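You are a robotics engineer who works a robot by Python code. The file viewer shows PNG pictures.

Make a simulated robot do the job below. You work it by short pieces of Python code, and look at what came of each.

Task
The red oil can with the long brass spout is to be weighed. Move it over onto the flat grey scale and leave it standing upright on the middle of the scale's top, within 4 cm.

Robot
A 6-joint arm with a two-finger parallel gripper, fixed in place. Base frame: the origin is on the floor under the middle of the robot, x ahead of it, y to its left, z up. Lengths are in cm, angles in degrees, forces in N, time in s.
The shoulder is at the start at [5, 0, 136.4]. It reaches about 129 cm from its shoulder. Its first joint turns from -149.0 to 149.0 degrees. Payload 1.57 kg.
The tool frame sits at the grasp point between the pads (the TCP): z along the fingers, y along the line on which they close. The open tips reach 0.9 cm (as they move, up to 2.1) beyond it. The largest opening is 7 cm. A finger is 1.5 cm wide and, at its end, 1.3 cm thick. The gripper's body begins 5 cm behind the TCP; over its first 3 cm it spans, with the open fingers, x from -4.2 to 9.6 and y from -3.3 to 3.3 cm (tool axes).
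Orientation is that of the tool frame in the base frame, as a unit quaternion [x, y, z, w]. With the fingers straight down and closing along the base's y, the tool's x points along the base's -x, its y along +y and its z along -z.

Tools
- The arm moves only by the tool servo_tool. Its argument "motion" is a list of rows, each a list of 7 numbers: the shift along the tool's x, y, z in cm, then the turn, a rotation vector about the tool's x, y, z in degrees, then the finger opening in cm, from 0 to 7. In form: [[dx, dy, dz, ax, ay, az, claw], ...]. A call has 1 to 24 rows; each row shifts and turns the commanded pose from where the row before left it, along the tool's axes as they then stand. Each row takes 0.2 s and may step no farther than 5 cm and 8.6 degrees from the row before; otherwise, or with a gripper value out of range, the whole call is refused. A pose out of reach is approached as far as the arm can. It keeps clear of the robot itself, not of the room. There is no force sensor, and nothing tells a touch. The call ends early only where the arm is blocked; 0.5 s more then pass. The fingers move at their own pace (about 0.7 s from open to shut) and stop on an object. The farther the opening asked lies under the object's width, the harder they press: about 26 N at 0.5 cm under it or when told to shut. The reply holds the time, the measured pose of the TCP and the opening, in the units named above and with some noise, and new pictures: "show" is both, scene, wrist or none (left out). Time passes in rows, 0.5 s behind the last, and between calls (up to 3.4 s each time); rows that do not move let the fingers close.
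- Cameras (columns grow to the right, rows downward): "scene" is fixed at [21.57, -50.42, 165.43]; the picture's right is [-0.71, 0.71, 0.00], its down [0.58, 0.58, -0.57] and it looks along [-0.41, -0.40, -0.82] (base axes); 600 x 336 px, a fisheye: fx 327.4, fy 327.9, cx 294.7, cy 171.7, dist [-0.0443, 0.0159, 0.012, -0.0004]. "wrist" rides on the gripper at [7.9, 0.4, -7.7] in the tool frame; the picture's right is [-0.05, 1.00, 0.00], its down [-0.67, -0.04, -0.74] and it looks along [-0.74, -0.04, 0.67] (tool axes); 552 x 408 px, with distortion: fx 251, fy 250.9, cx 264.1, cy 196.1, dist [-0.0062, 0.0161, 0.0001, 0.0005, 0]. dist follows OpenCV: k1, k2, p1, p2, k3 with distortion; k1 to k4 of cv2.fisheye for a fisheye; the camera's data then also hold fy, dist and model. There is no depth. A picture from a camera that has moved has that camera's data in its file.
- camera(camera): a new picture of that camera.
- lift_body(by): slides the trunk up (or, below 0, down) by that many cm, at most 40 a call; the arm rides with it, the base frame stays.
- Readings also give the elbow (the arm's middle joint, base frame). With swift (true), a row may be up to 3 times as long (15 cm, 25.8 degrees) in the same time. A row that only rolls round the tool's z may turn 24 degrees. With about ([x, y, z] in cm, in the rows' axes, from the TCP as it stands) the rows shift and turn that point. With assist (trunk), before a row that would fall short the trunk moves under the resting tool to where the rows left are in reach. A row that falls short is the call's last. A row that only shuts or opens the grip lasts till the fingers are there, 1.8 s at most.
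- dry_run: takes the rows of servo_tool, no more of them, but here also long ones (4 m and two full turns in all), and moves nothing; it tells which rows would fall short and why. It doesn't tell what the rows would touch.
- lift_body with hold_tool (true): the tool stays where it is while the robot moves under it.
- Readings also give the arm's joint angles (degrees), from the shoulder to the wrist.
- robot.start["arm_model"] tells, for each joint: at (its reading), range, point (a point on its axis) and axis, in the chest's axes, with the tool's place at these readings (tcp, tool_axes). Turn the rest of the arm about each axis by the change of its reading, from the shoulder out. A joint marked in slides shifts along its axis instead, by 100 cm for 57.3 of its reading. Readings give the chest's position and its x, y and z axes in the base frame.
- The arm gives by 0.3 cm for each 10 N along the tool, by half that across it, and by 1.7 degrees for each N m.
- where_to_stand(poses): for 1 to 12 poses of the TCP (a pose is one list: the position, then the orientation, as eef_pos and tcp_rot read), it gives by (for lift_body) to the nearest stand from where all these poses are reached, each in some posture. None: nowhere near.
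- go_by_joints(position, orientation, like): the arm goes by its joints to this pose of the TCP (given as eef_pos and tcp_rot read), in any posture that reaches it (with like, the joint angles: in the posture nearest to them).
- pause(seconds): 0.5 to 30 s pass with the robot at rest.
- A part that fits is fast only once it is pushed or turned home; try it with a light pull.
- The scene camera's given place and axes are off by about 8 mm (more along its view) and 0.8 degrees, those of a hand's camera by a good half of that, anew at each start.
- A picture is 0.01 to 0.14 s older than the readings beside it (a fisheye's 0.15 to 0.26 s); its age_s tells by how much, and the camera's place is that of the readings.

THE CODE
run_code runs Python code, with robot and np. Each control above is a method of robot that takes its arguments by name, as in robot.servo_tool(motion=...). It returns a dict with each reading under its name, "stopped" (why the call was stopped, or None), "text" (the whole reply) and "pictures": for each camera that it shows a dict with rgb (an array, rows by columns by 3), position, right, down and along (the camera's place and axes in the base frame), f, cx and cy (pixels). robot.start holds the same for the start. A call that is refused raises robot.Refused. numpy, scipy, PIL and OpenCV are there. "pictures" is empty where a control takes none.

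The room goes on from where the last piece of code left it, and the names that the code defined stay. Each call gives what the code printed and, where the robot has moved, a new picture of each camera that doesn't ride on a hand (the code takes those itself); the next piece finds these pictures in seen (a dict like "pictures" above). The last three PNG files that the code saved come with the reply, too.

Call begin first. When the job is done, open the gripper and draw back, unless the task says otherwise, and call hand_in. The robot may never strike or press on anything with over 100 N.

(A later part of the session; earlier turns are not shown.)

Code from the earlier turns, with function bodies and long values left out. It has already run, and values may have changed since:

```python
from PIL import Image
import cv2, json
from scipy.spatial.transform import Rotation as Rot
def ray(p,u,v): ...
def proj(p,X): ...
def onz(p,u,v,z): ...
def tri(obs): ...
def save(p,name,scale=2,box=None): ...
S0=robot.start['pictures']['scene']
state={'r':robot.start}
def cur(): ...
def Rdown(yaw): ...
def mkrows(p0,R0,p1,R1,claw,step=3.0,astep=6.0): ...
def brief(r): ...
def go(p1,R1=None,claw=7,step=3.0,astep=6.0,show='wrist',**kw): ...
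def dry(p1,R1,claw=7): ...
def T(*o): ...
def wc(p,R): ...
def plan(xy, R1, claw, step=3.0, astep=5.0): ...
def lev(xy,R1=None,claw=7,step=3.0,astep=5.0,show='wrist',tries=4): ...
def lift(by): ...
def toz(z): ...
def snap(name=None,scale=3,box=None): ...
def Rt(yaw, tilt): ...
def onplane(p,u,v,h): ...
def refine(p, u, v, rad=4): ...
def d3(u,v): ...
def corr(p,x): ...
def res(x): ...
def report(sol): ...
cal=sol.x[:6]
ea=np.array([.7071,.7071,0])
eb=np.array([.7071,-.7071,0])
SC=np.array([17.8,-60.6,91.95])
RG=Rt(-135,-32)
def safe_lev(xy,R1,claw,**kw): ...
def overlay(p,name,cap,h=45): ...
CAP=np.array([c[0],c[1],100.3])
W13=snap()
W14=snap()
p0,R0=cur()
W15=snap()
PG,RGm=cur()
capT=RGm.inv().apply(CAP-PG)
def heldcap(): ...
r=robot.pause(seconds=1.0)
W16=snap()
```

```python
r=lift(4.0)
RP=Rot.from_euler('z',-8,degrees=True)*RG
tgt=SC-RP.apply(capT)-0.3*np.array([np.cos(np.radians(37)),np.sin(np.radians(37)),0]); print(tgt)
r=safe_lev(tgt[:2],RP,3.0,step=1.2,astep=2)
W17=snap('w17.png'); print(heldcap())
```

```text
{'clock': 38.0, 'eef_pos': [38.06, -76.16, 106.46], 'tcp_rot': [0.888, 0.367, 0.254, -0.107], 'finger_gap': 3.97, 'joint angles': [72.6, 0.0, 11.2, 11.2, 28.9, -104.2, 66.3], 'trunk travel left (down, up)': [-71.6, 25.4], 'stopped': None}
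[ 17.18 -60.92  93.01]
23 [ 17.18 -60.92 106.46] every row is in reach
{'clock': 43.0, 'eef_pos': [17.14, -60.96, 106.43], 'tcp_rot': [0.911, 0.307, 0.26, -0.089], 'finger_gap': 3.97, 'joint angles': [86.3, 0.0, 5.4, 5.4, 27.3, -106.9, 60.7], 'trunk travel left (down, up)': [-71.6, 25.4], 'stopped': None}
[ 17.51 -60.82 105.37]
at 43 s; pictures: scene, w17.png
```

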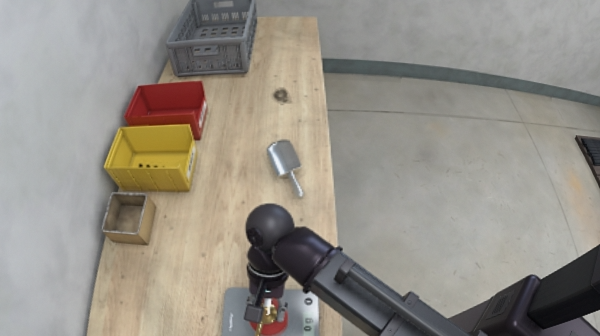

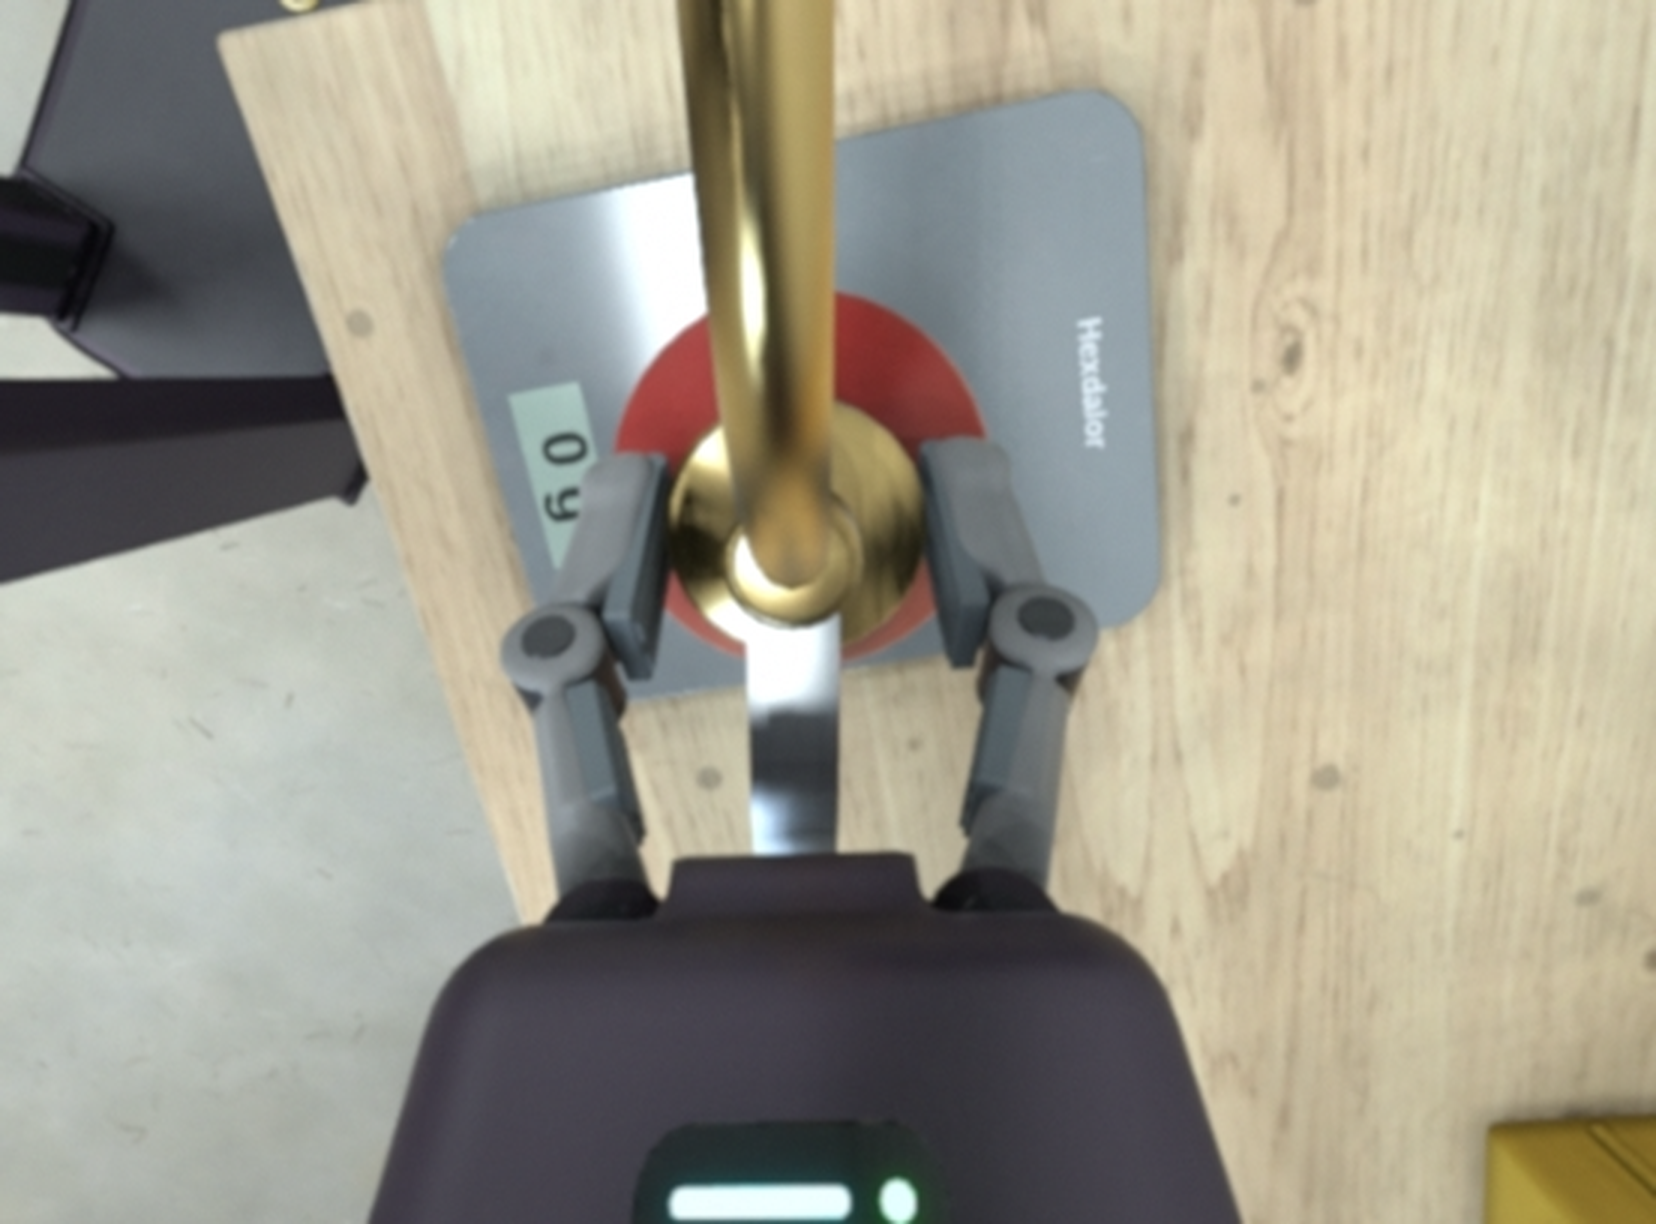

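```python
q=corr(W17,cal)
for nm,pts in dict(right=[(500,207),(1070,92)],left=[(650,698),(930,657)],front=[(447,290),(525,570)],back=[(1143,150),(1161,570)]).items():
    P=[onz(q,*d3(u,v),91.95) for u,v in pts]; print(nm,[(round(float(x@ea),2),round(float(x@eb),2)) for x in P])
print('can',heldcap()@ea,heldcap()@eb)
r=lift(-2.5)
W18=snap('w18.png')
```

```text
right [(-21.81, 47.33), (-22.03, 64.64)]
left [(-38.54, 48.04), (-38.74, 58.29)]
front [(-23.78, 44.98), (-33.05, 44.87)]
back [(-23.95, 66.62), (-36.97, 66.49)]
can -30.622918159979463 55.389887916703245
{'clock': 44.0, 'eef_pos': [17.08, -60.98, 103.87], 'tcp_rot': [0.911, 0.307, 0.259, -0.089], 'finger_gap': 3.97, 'joint angles': [86.3, 0.0, 5.5, 5.5, 27.3, -107.0, 60.8], 'trunk travel left (down, up)': [-69.1, 27.9], 'stopped': None}
at 44 s; pictures: scene, w18.png
```

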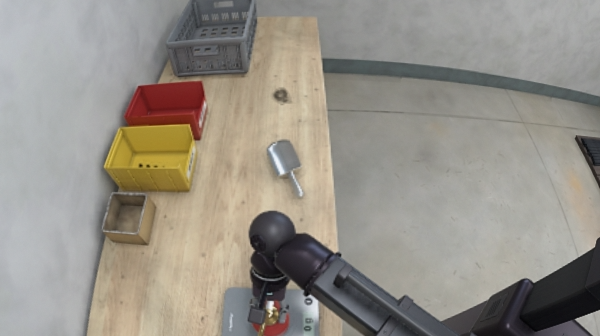

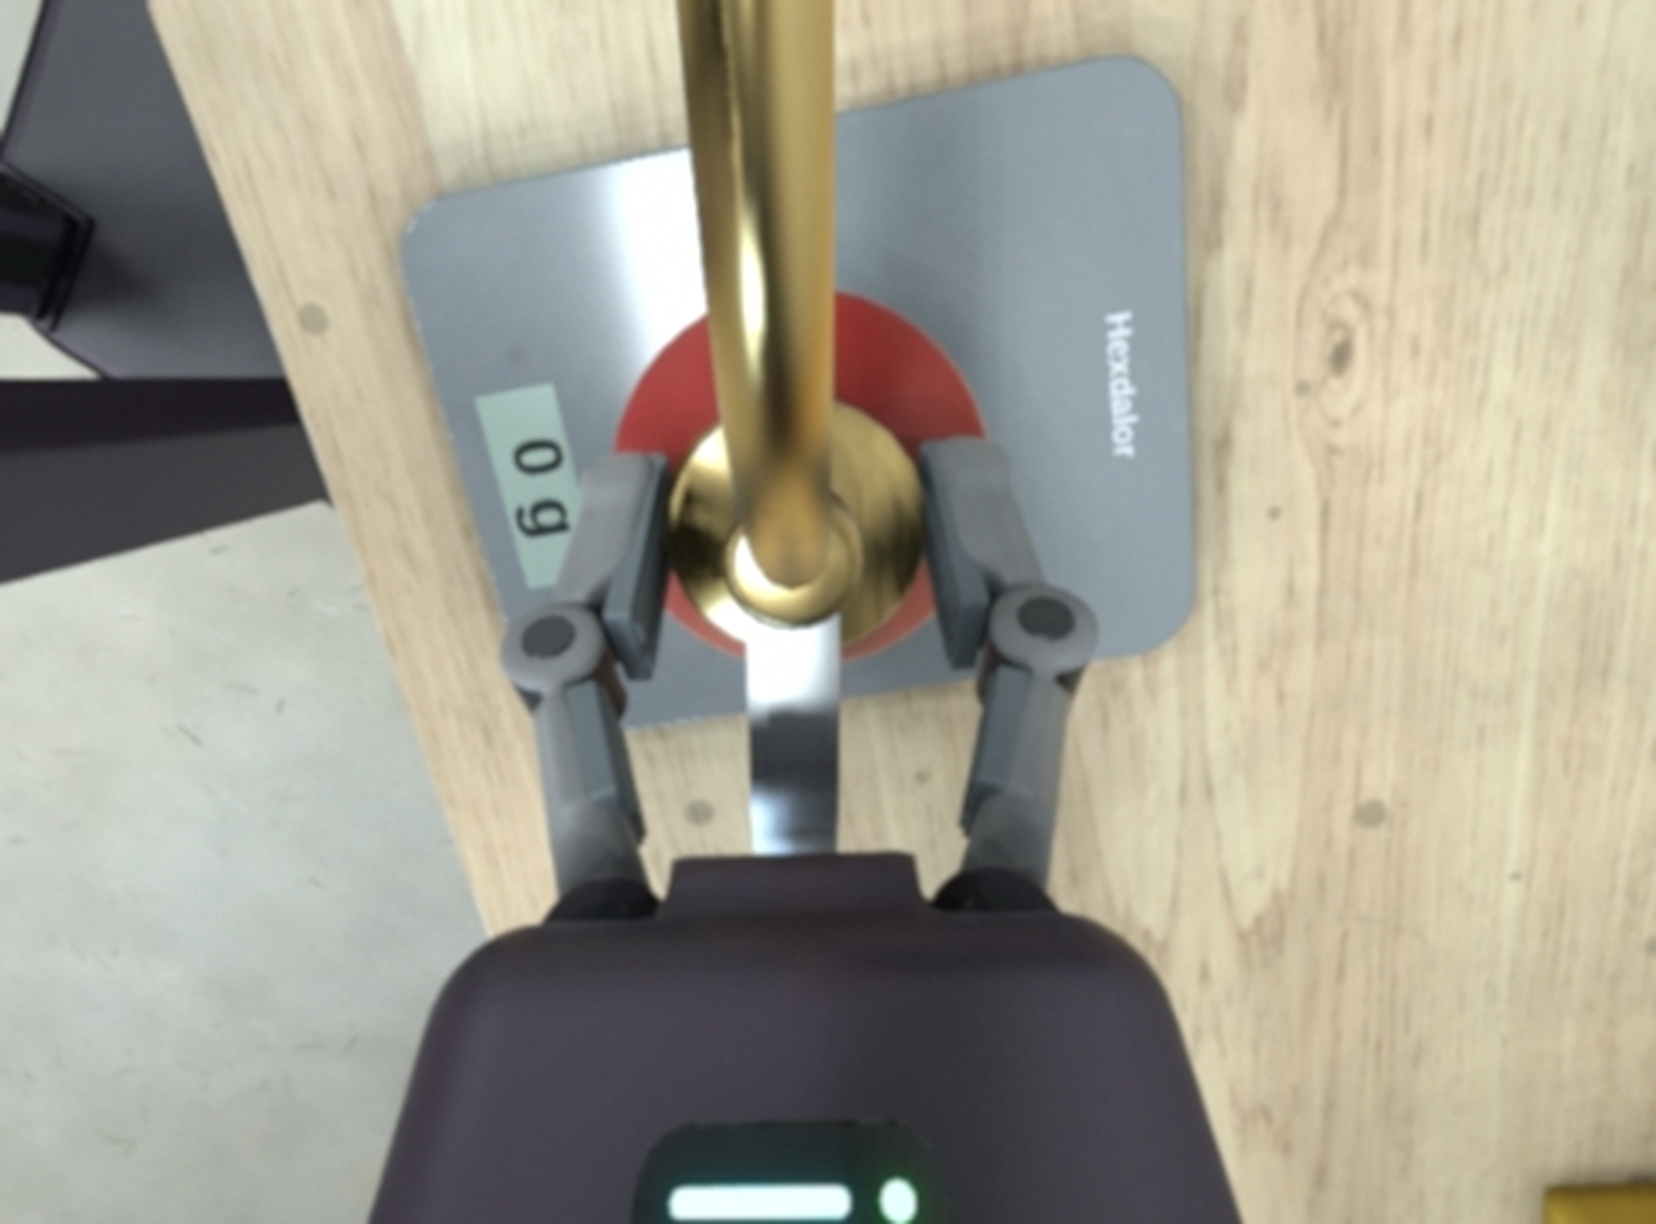

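```python
def disp(p): return p['rgb'][125:200,152:195].astype(float).mean(2)
def ncc(a,b):
    return float(cv2.matchTemplate(a.astype(np.float32),b[8:-8,5:-5].astype(np.float32),cv2.TM_CCOEFF_NORMED).max())
prev=W18; tiles=[W18['rgb'][115:210,140:210]]
for i in range(4):
    r=lift(-0.2); P=snap(); c=ncc(disp(P),disp(prev)); print('match',c); tiles.append(P['rgb'][115:210,140:210]); prev=P
    if c<0.93: break
Image.fromarray(np.vstack([np.rot90(t,1) for t in tiles])).resize((95*4,70*4*len(tiles)),Image.LANCZOS).save('d.png')
save(P,'w19.png',3)
```

```text
{'clock': 44.5, 'eef_pos': [17.11, -60.95, 103.77], 'tcp_rot': [0.911, 0.307, 0.26, -0.09], 'finger_gap': 3.97, 'joint angles': [86.3, 0.0, 5.5, 5.5, 27.3, -107.0, 60.8], 'trunk travel left (down, up)': [-68.9, 28.1], 'stopped': None}
match 0.9799647331237793
{'clock': 45.2, 'eef_pos': [17.01, -61.08, 103.52], 'tcp_rot': [0.911, 0.307, 0.26, -0.09], 'finger_gap': 3.97, 'joint angles': [86.3, 0.0, 5.5, 5.5, 27.3, -107.0, 60.8], 'trunk travel left (down, up)': [-68.7, 28.3], 'stopped': None}
match 0.980988621711731
{'clock': 45.7, 'eef_pos': [17.26, -60.95, 103.3], 'tcp_rot': [0.911, 0.307, 0.26, -0.09], 'finger_gap': 3.97, 'joint angles': [86.3, 0.0, 5.5, 5.5, 27.3, -107.0, 60.8], 'trunk travel left (down, up)': [-68.5, 28.5], 'stopped': None}
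match 0.973461925983429
{'clock': 46.3, 'eef_pos': [17.26, -60.95, 103.1], 'tcp_rot': [0.911, 0.307, 0.26, -0.089], 'finger_gap': 3.97, 'joint angles': [86.2, 0.0, 5.5, 5.5, 27.4, -107.1, 60.8], 'trunk travel left (down, up)': [-68.3, 28.7], 'stopped': None}
match 0.33815690875053406
at 46 s; pictures: scene, d.png, w19.png
```

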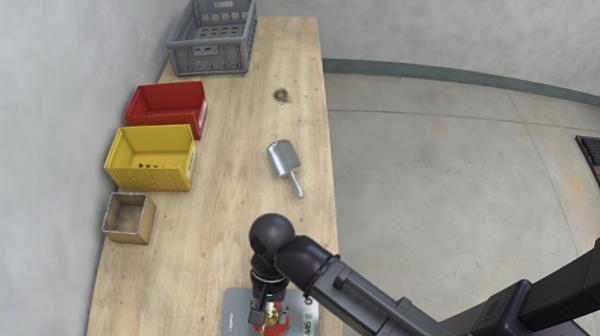

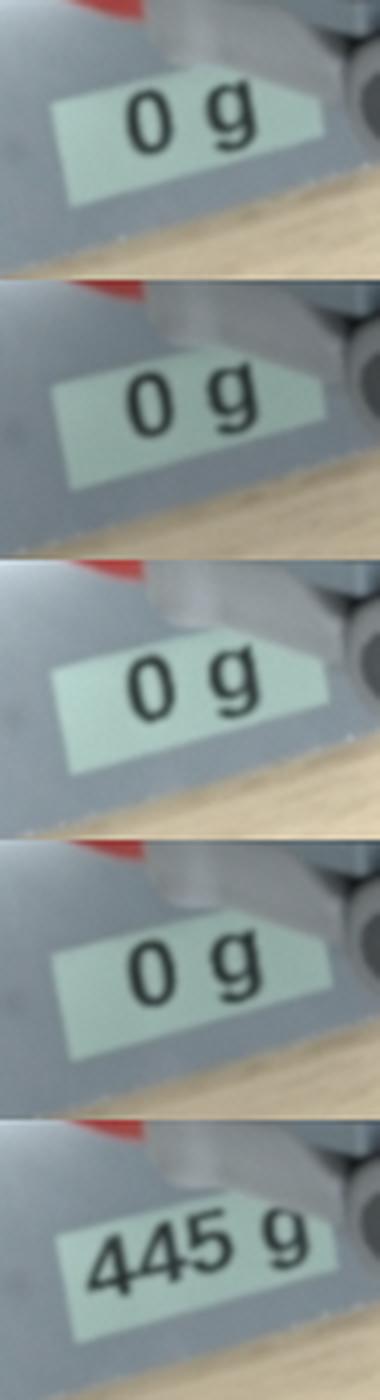

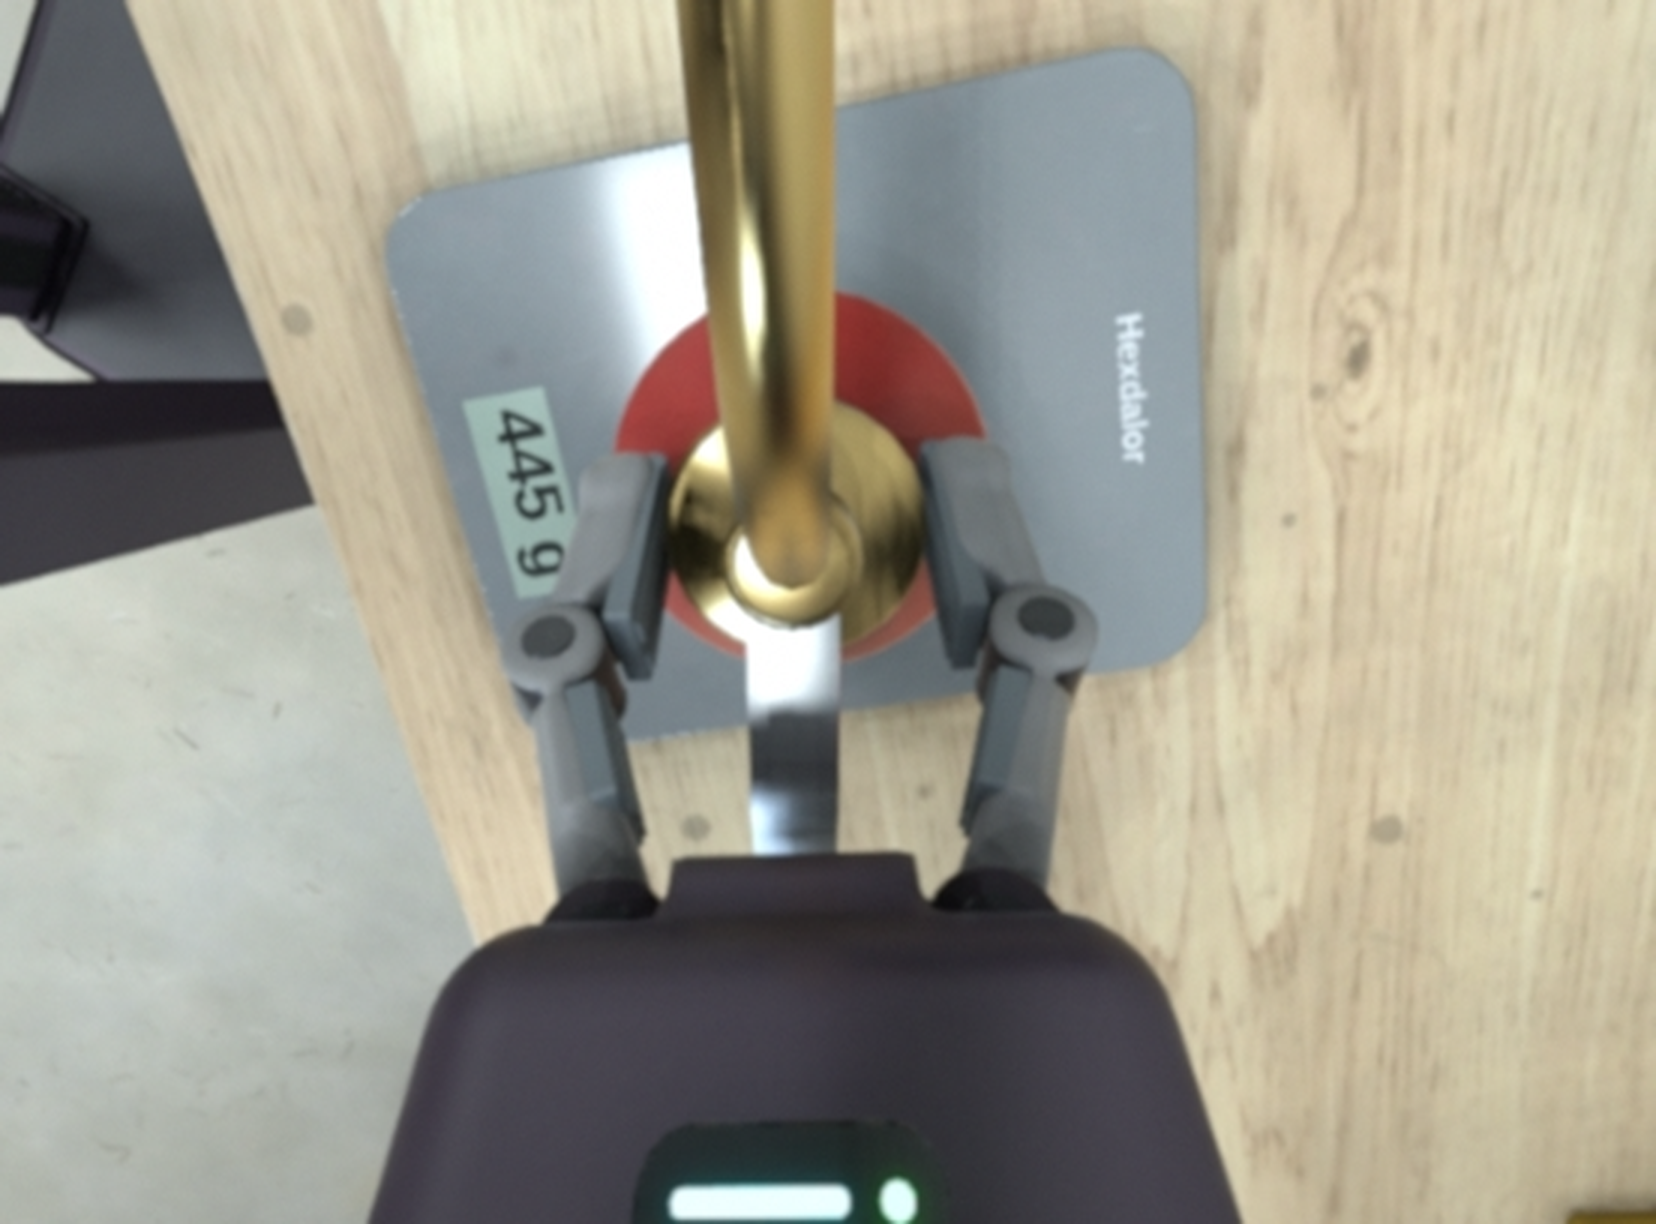

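```python
r=robot.servo_tool(motion=[[0,0,0,0,0,0,g] for g in (4.5,5.2,6,7,7)]); state['r']=r; brief(r)
W20=snap('w20.png')
```

```text
{'clock': 48.0, 'eef_pos': [17.18, -60.94, 103.05], 'tcp_rot': [0.912, 0.305, 0.26, -0.089], 'finger_gap': 6.97, 'joint angles': [86.3, 0.0, 5.5, 5.5, 27.3, -107.1, 60.8], 'trunk travel left (down, up)': [-68.3, 28.7], 'stopped': None}
at 48 s; pictures: scene, w20.png
```

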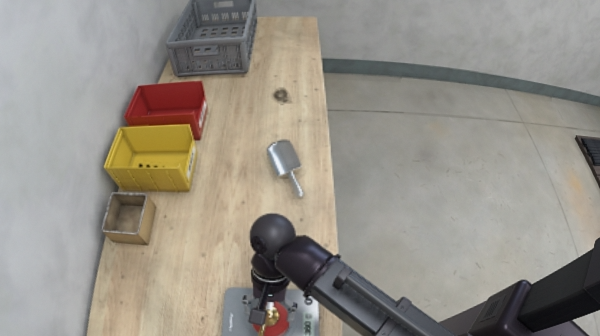

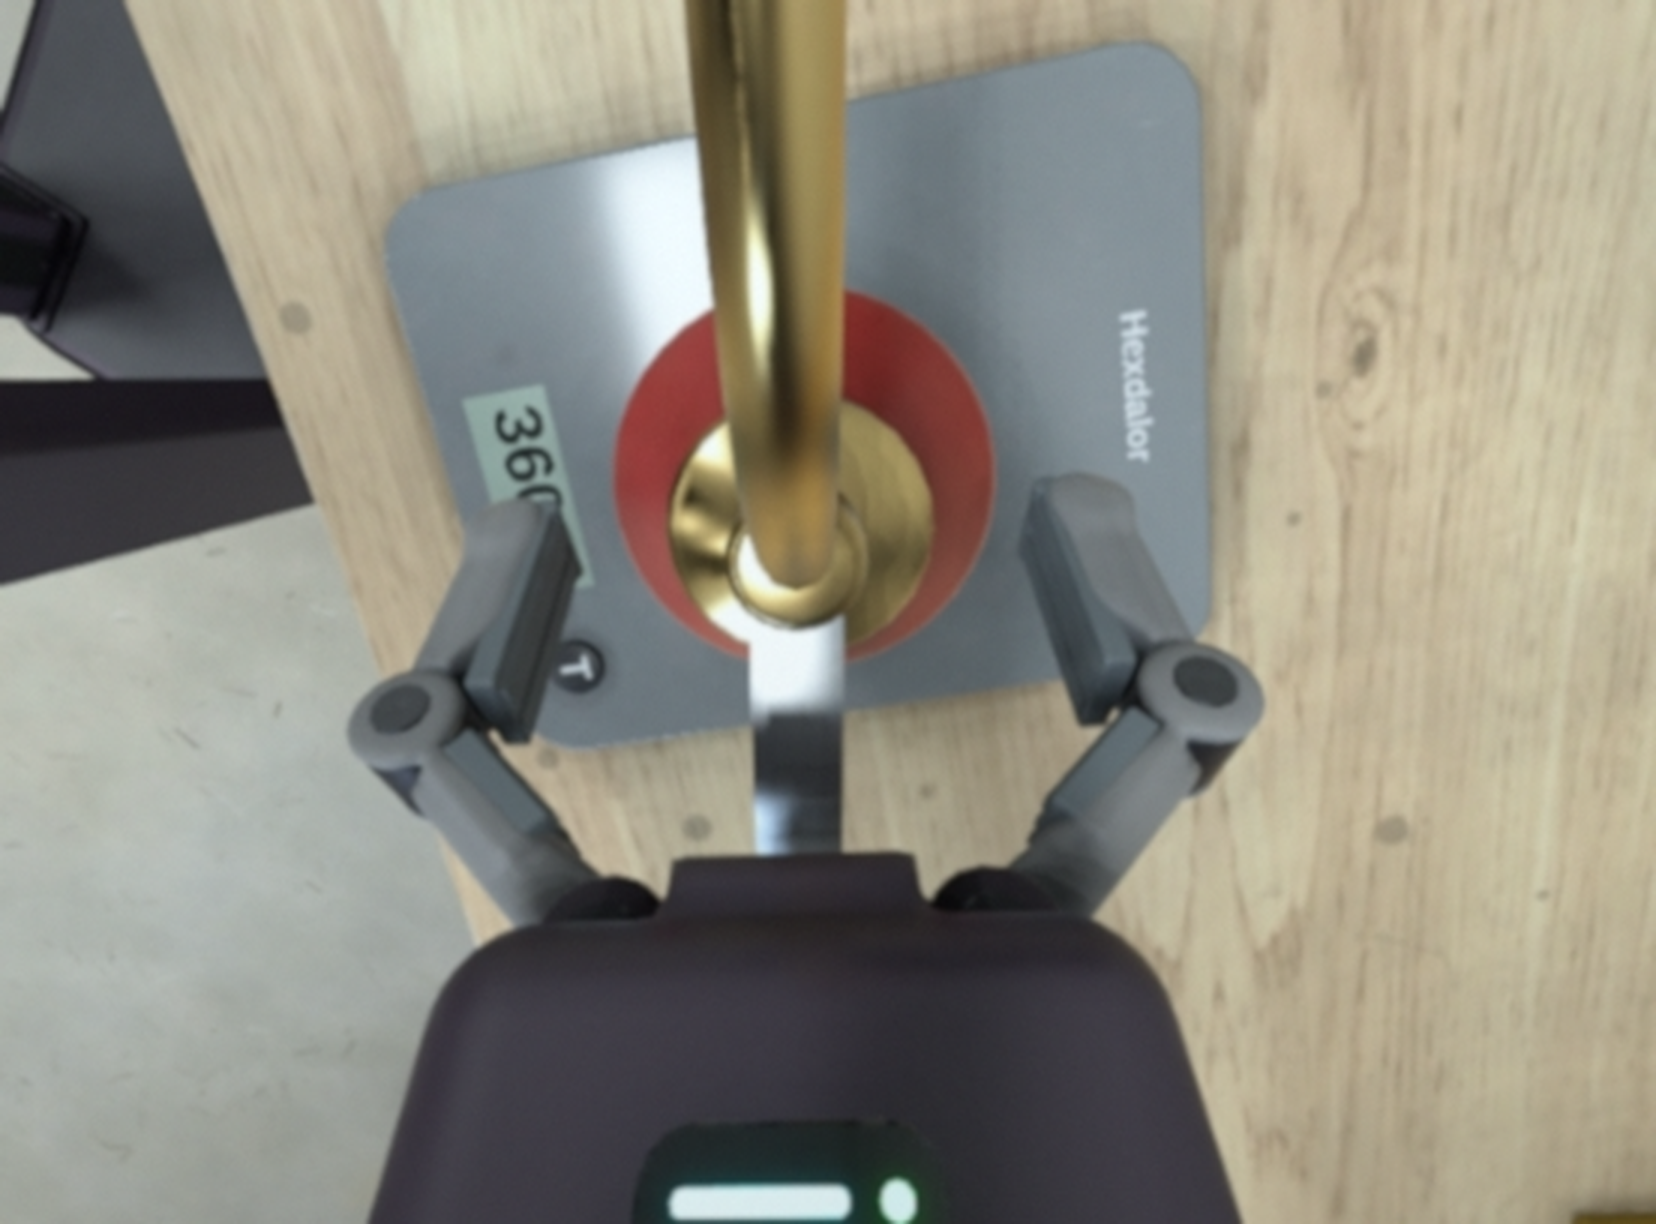

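```python
r=lift(5); r=lift(14)
W21=snap('w21.png')
r=safe_lev([-6,-66],Rt(10,-5),7) if False else r
print(onz(corr(W21,cal),*d3(*(proj(corr(W21,cal),[17.5,-60.8,102.8])[0]*3+1)),102.8))
overlay(W21,'w21.png',np.array([17.55,-60.8,102.1]),h=37)
```

```text
{'clock': 49.2, 'eef_pos': [17.14, -61.01, 107.96], 'tcp_rot': [0.911, 0.306, 0.26, -0.089], 'finger_gap': 6.97, 'joint angles': [86.3, 0.0, 5.5, 5.5, 27.4, -107.1, 60.8], 'trunk travel left (down, up)': [-73.3, 23.7], 'stopped': None}
{'clock': 51.3, 'eef_pos': [17.11, -60.9, 122.15], 'tcp_rot': [0.911, 0.306, 0.26, -0.089], 'finger_gap': 6.97, 'joint angles': [86.2, 0.0, 5.5, 5.5, 27.4, -107.1, 60.8], 'trunk travel left (down, up)': [-87.3, 9.7], 'stopped': None}
[ 17.5 -60.8 102.8]
at 51 s; pictures: scene, w21.png
```

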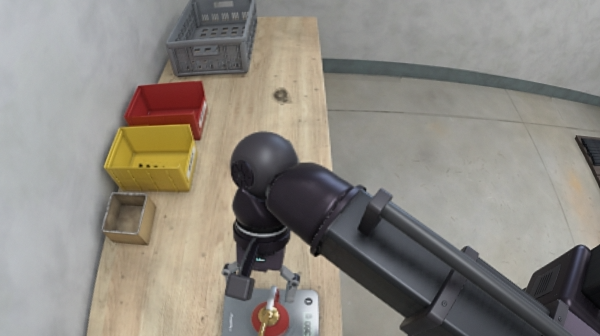

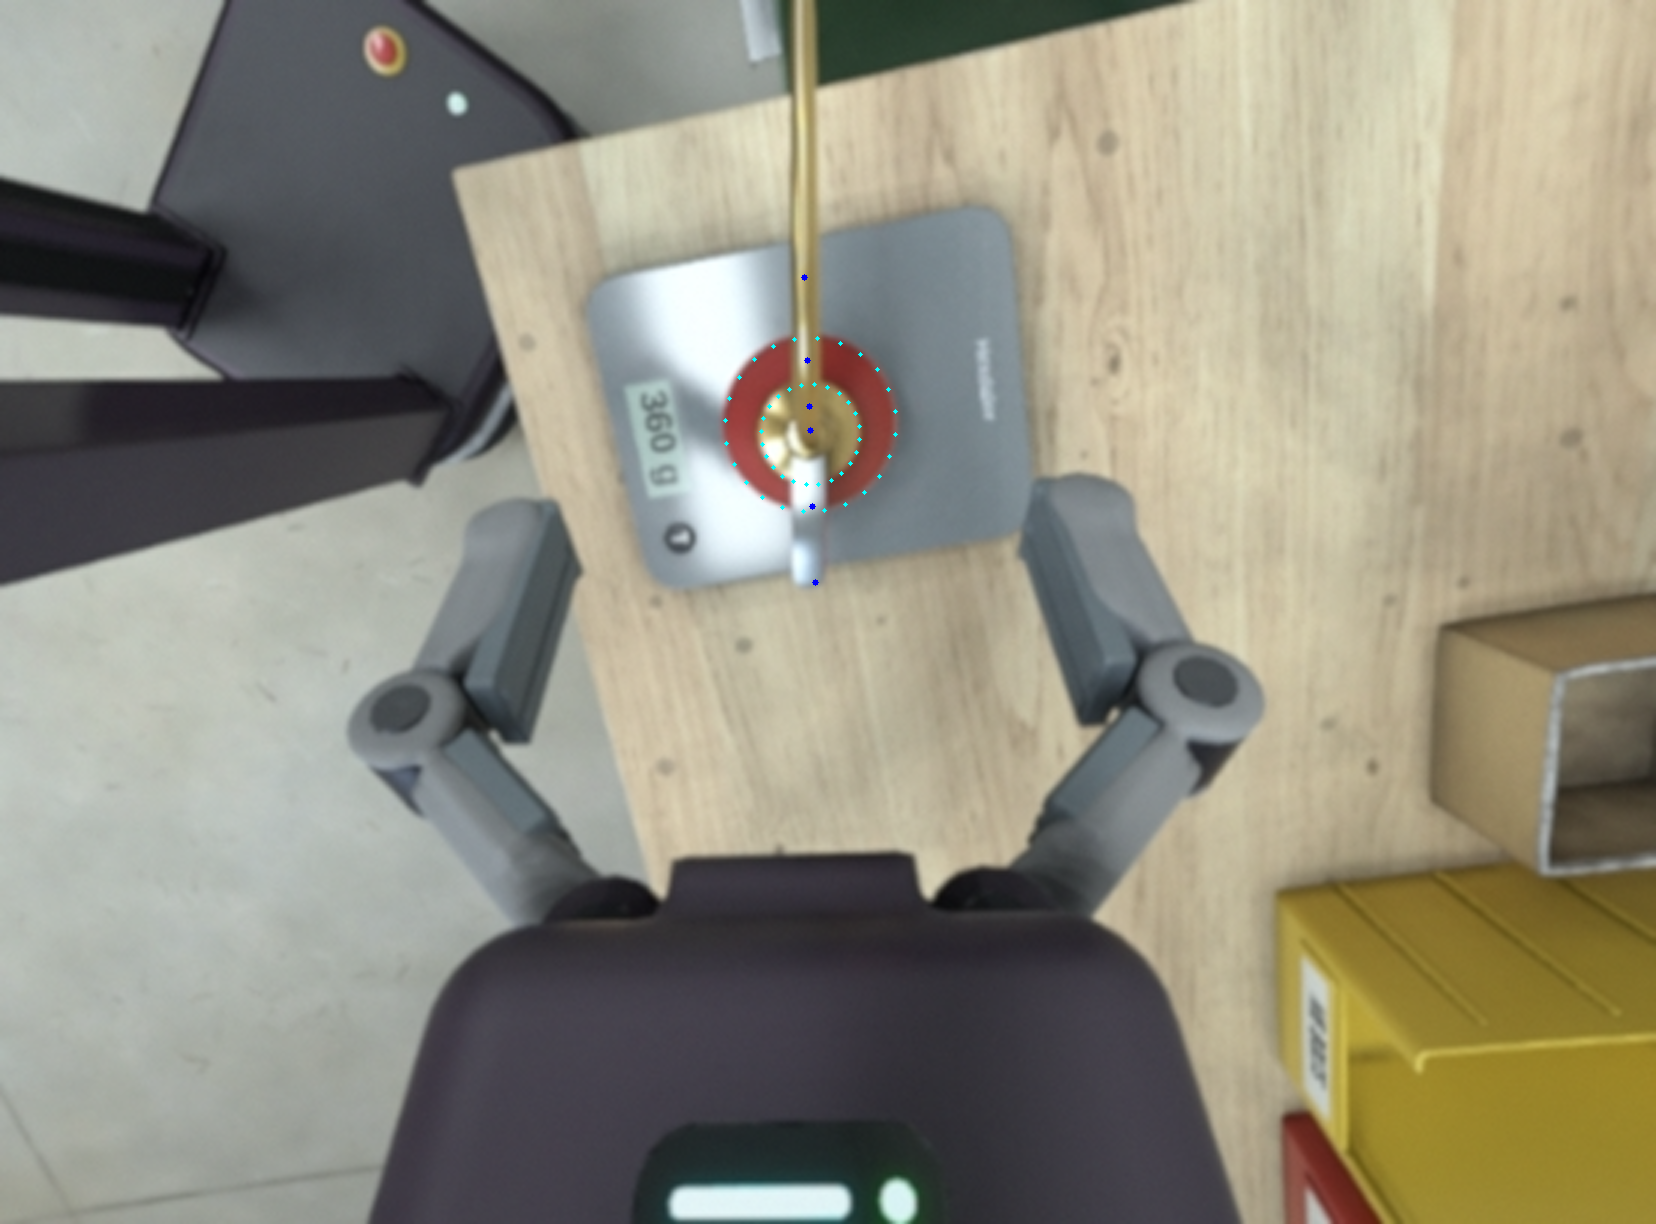

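```python
r=safe_lev([-4,-66],Rdown(-110),7)
r=safe_lev([-12,-60],Rdown(0),7)
r=robot.pause(seconds=4); state['r']=r
W22=snap('w22.png')
q=corr(W22,cal); print('predicted cap px',proj(q,[17.55,-60.8,102.1])*3+1)
S=robot.camera(camera='scene')['pictures']['scene']
Image.fromarray(np.vstack([S0['rgb'],S['rgb']])).resize((1200,1344),Image.LANCZOS).save('s.png')
```

```text
10 [ -4.   -66.   119.34] every row is in reach
{'clock': 53.9, 'eef_pos': [-3.99, -66.05, 119.07], 'tcp_rot': [0.82, 0.572, -0.001, -0.001], 'finger_gap': 6.97, 'joint angles': [97.6, 0.0, 5.4, 5.4, -0.2, -90.0, 12.5], 'trunk travel left (down, up)': [-87.3, 9.7], 'stopped': None}
23 [-12.   -60.   119.07] every row is in reach
{'clock': 59.1, 'eef_pos': [-12.07, -60.07, 119.13], 'tcp_rot': [-0.001, 1.0, 0.001, 0.003], 'finger_gap': 6.97, 'joint angles': [105.9, 0.0, 4.1, 4.1, 0.3, -90.2, -106.0], 'trunk travel left (down, up)': [-87.3, 9.7], 'stopped': None}
predicted cap px [[801.59 700.04]]
at 63 s; pictures: scene, w22.png, s.png
```

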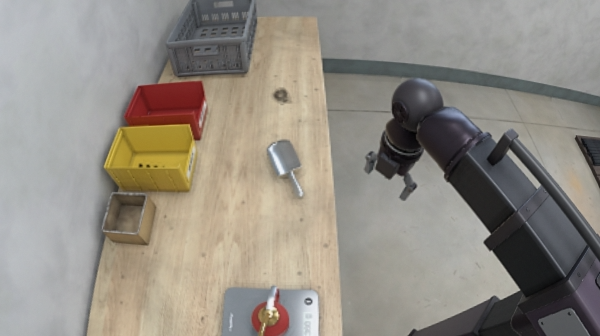

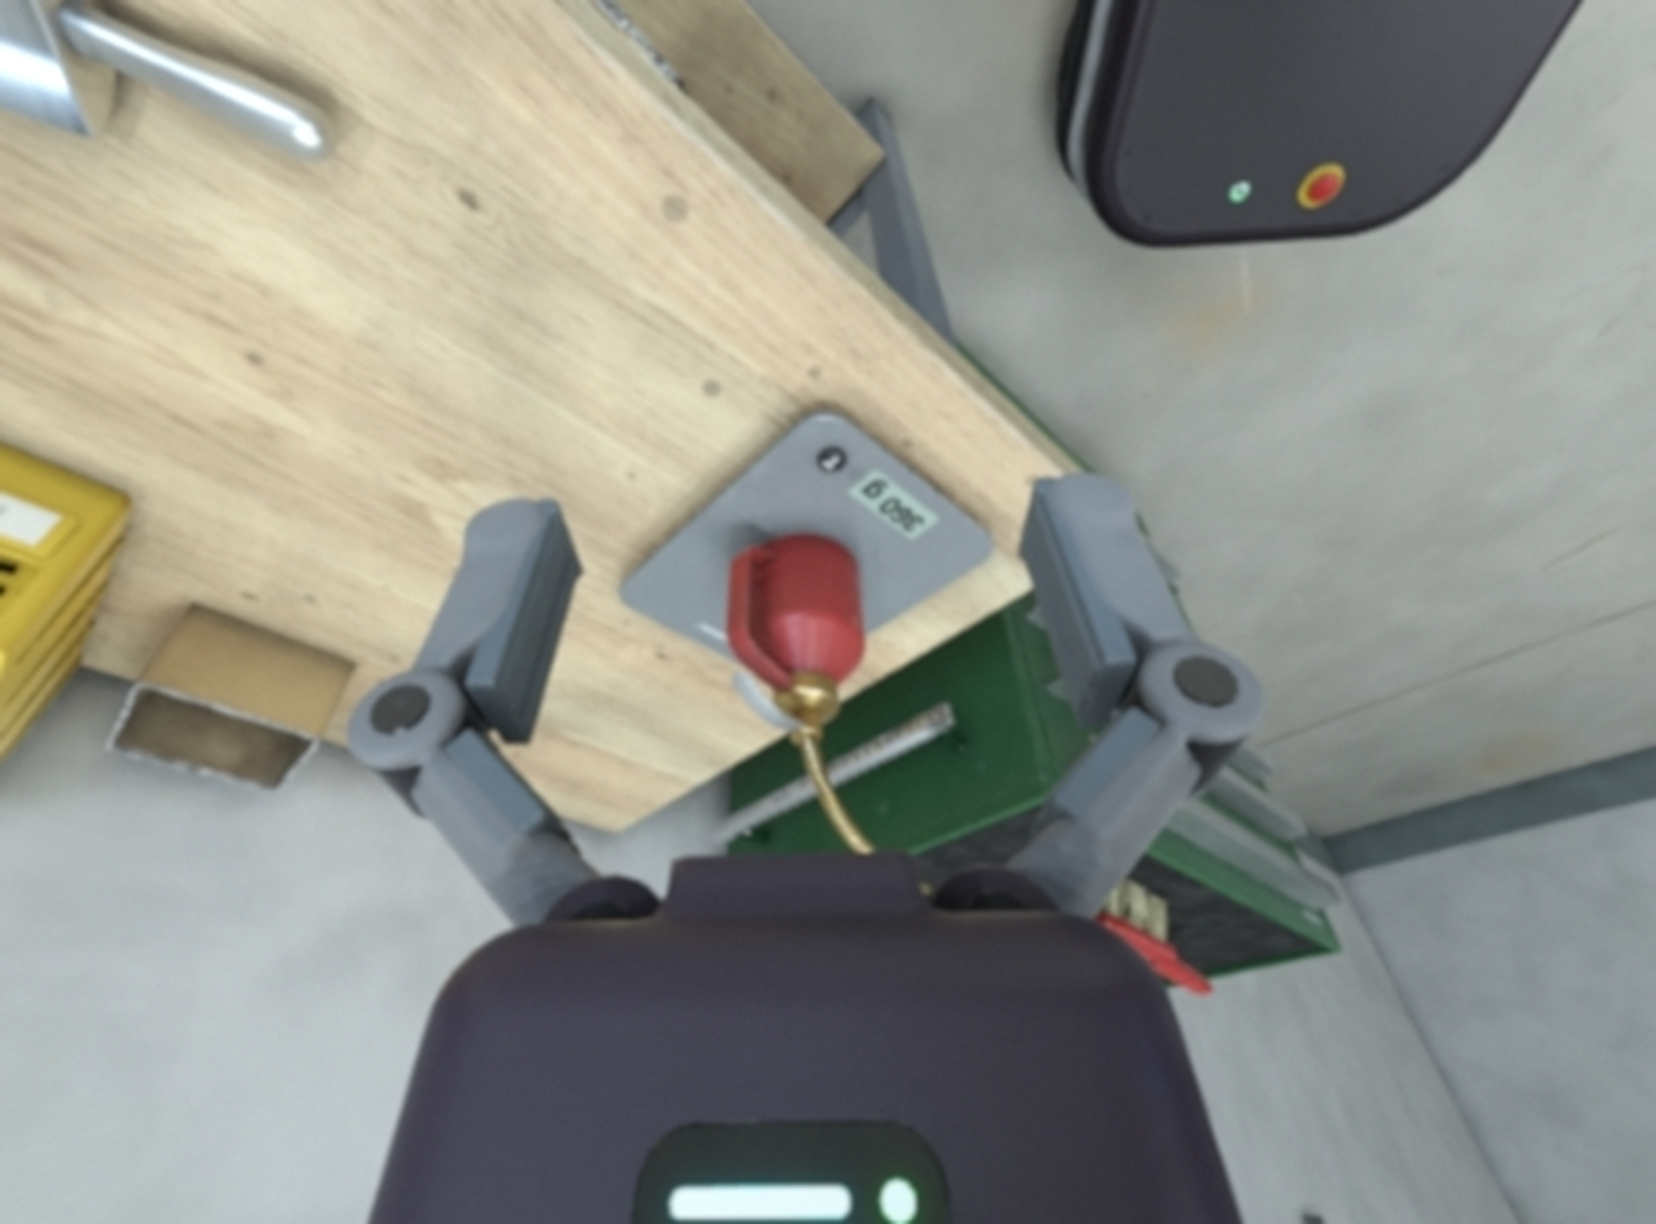

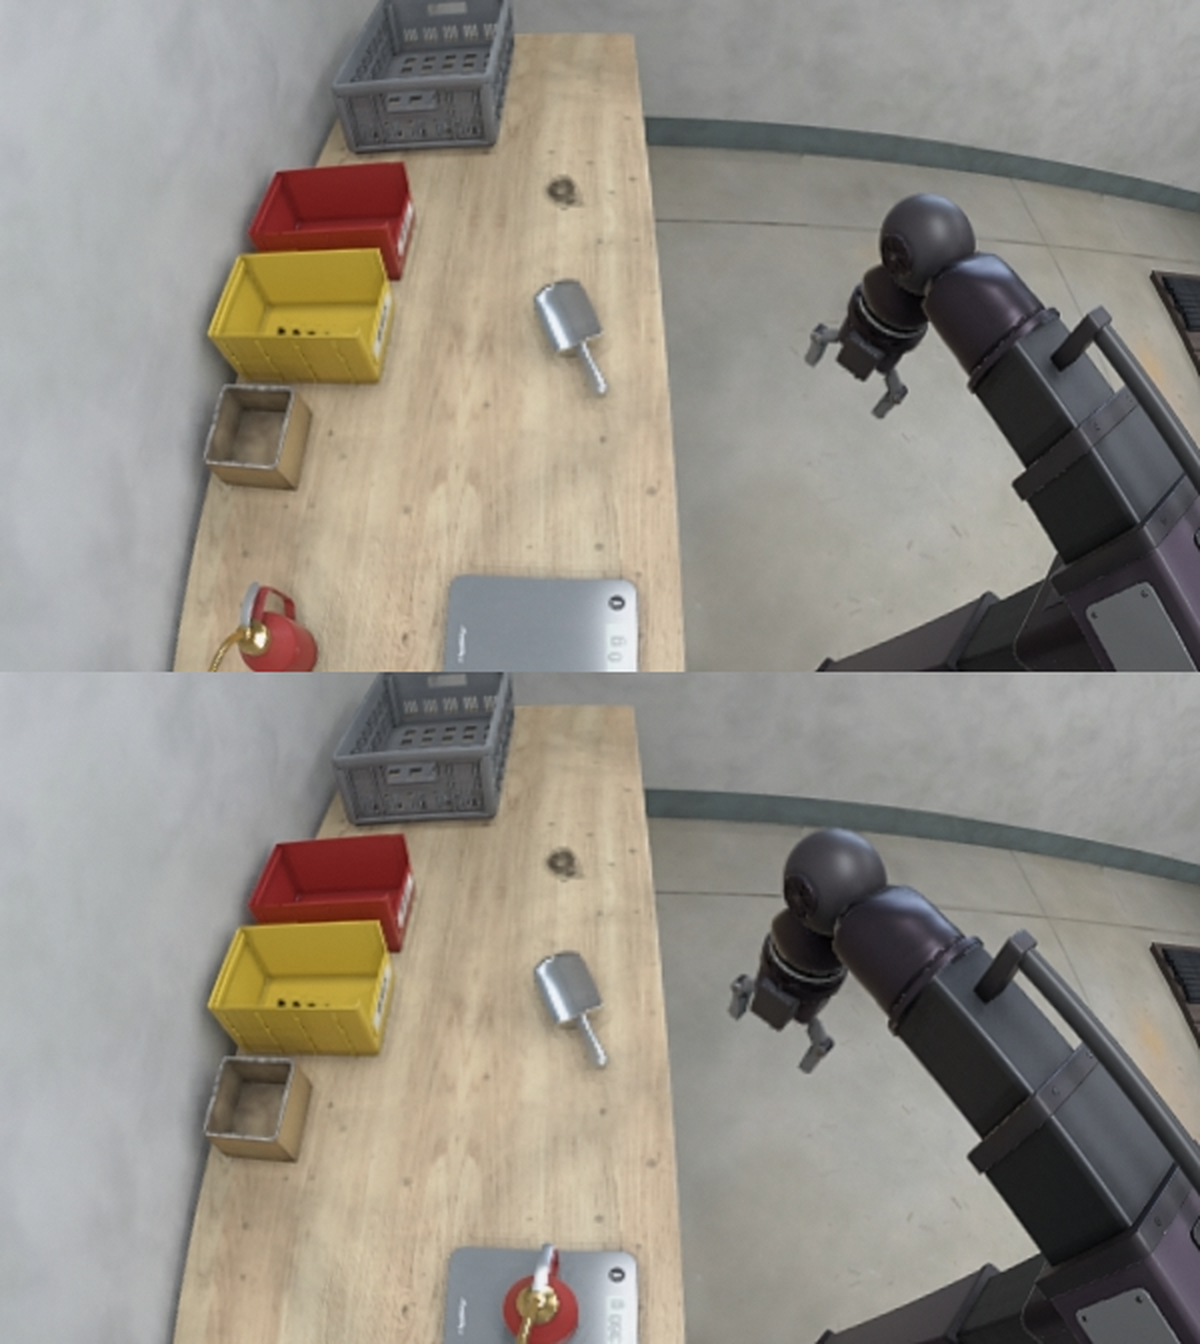

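Request:
hand_in()

```text
Handed in.
```

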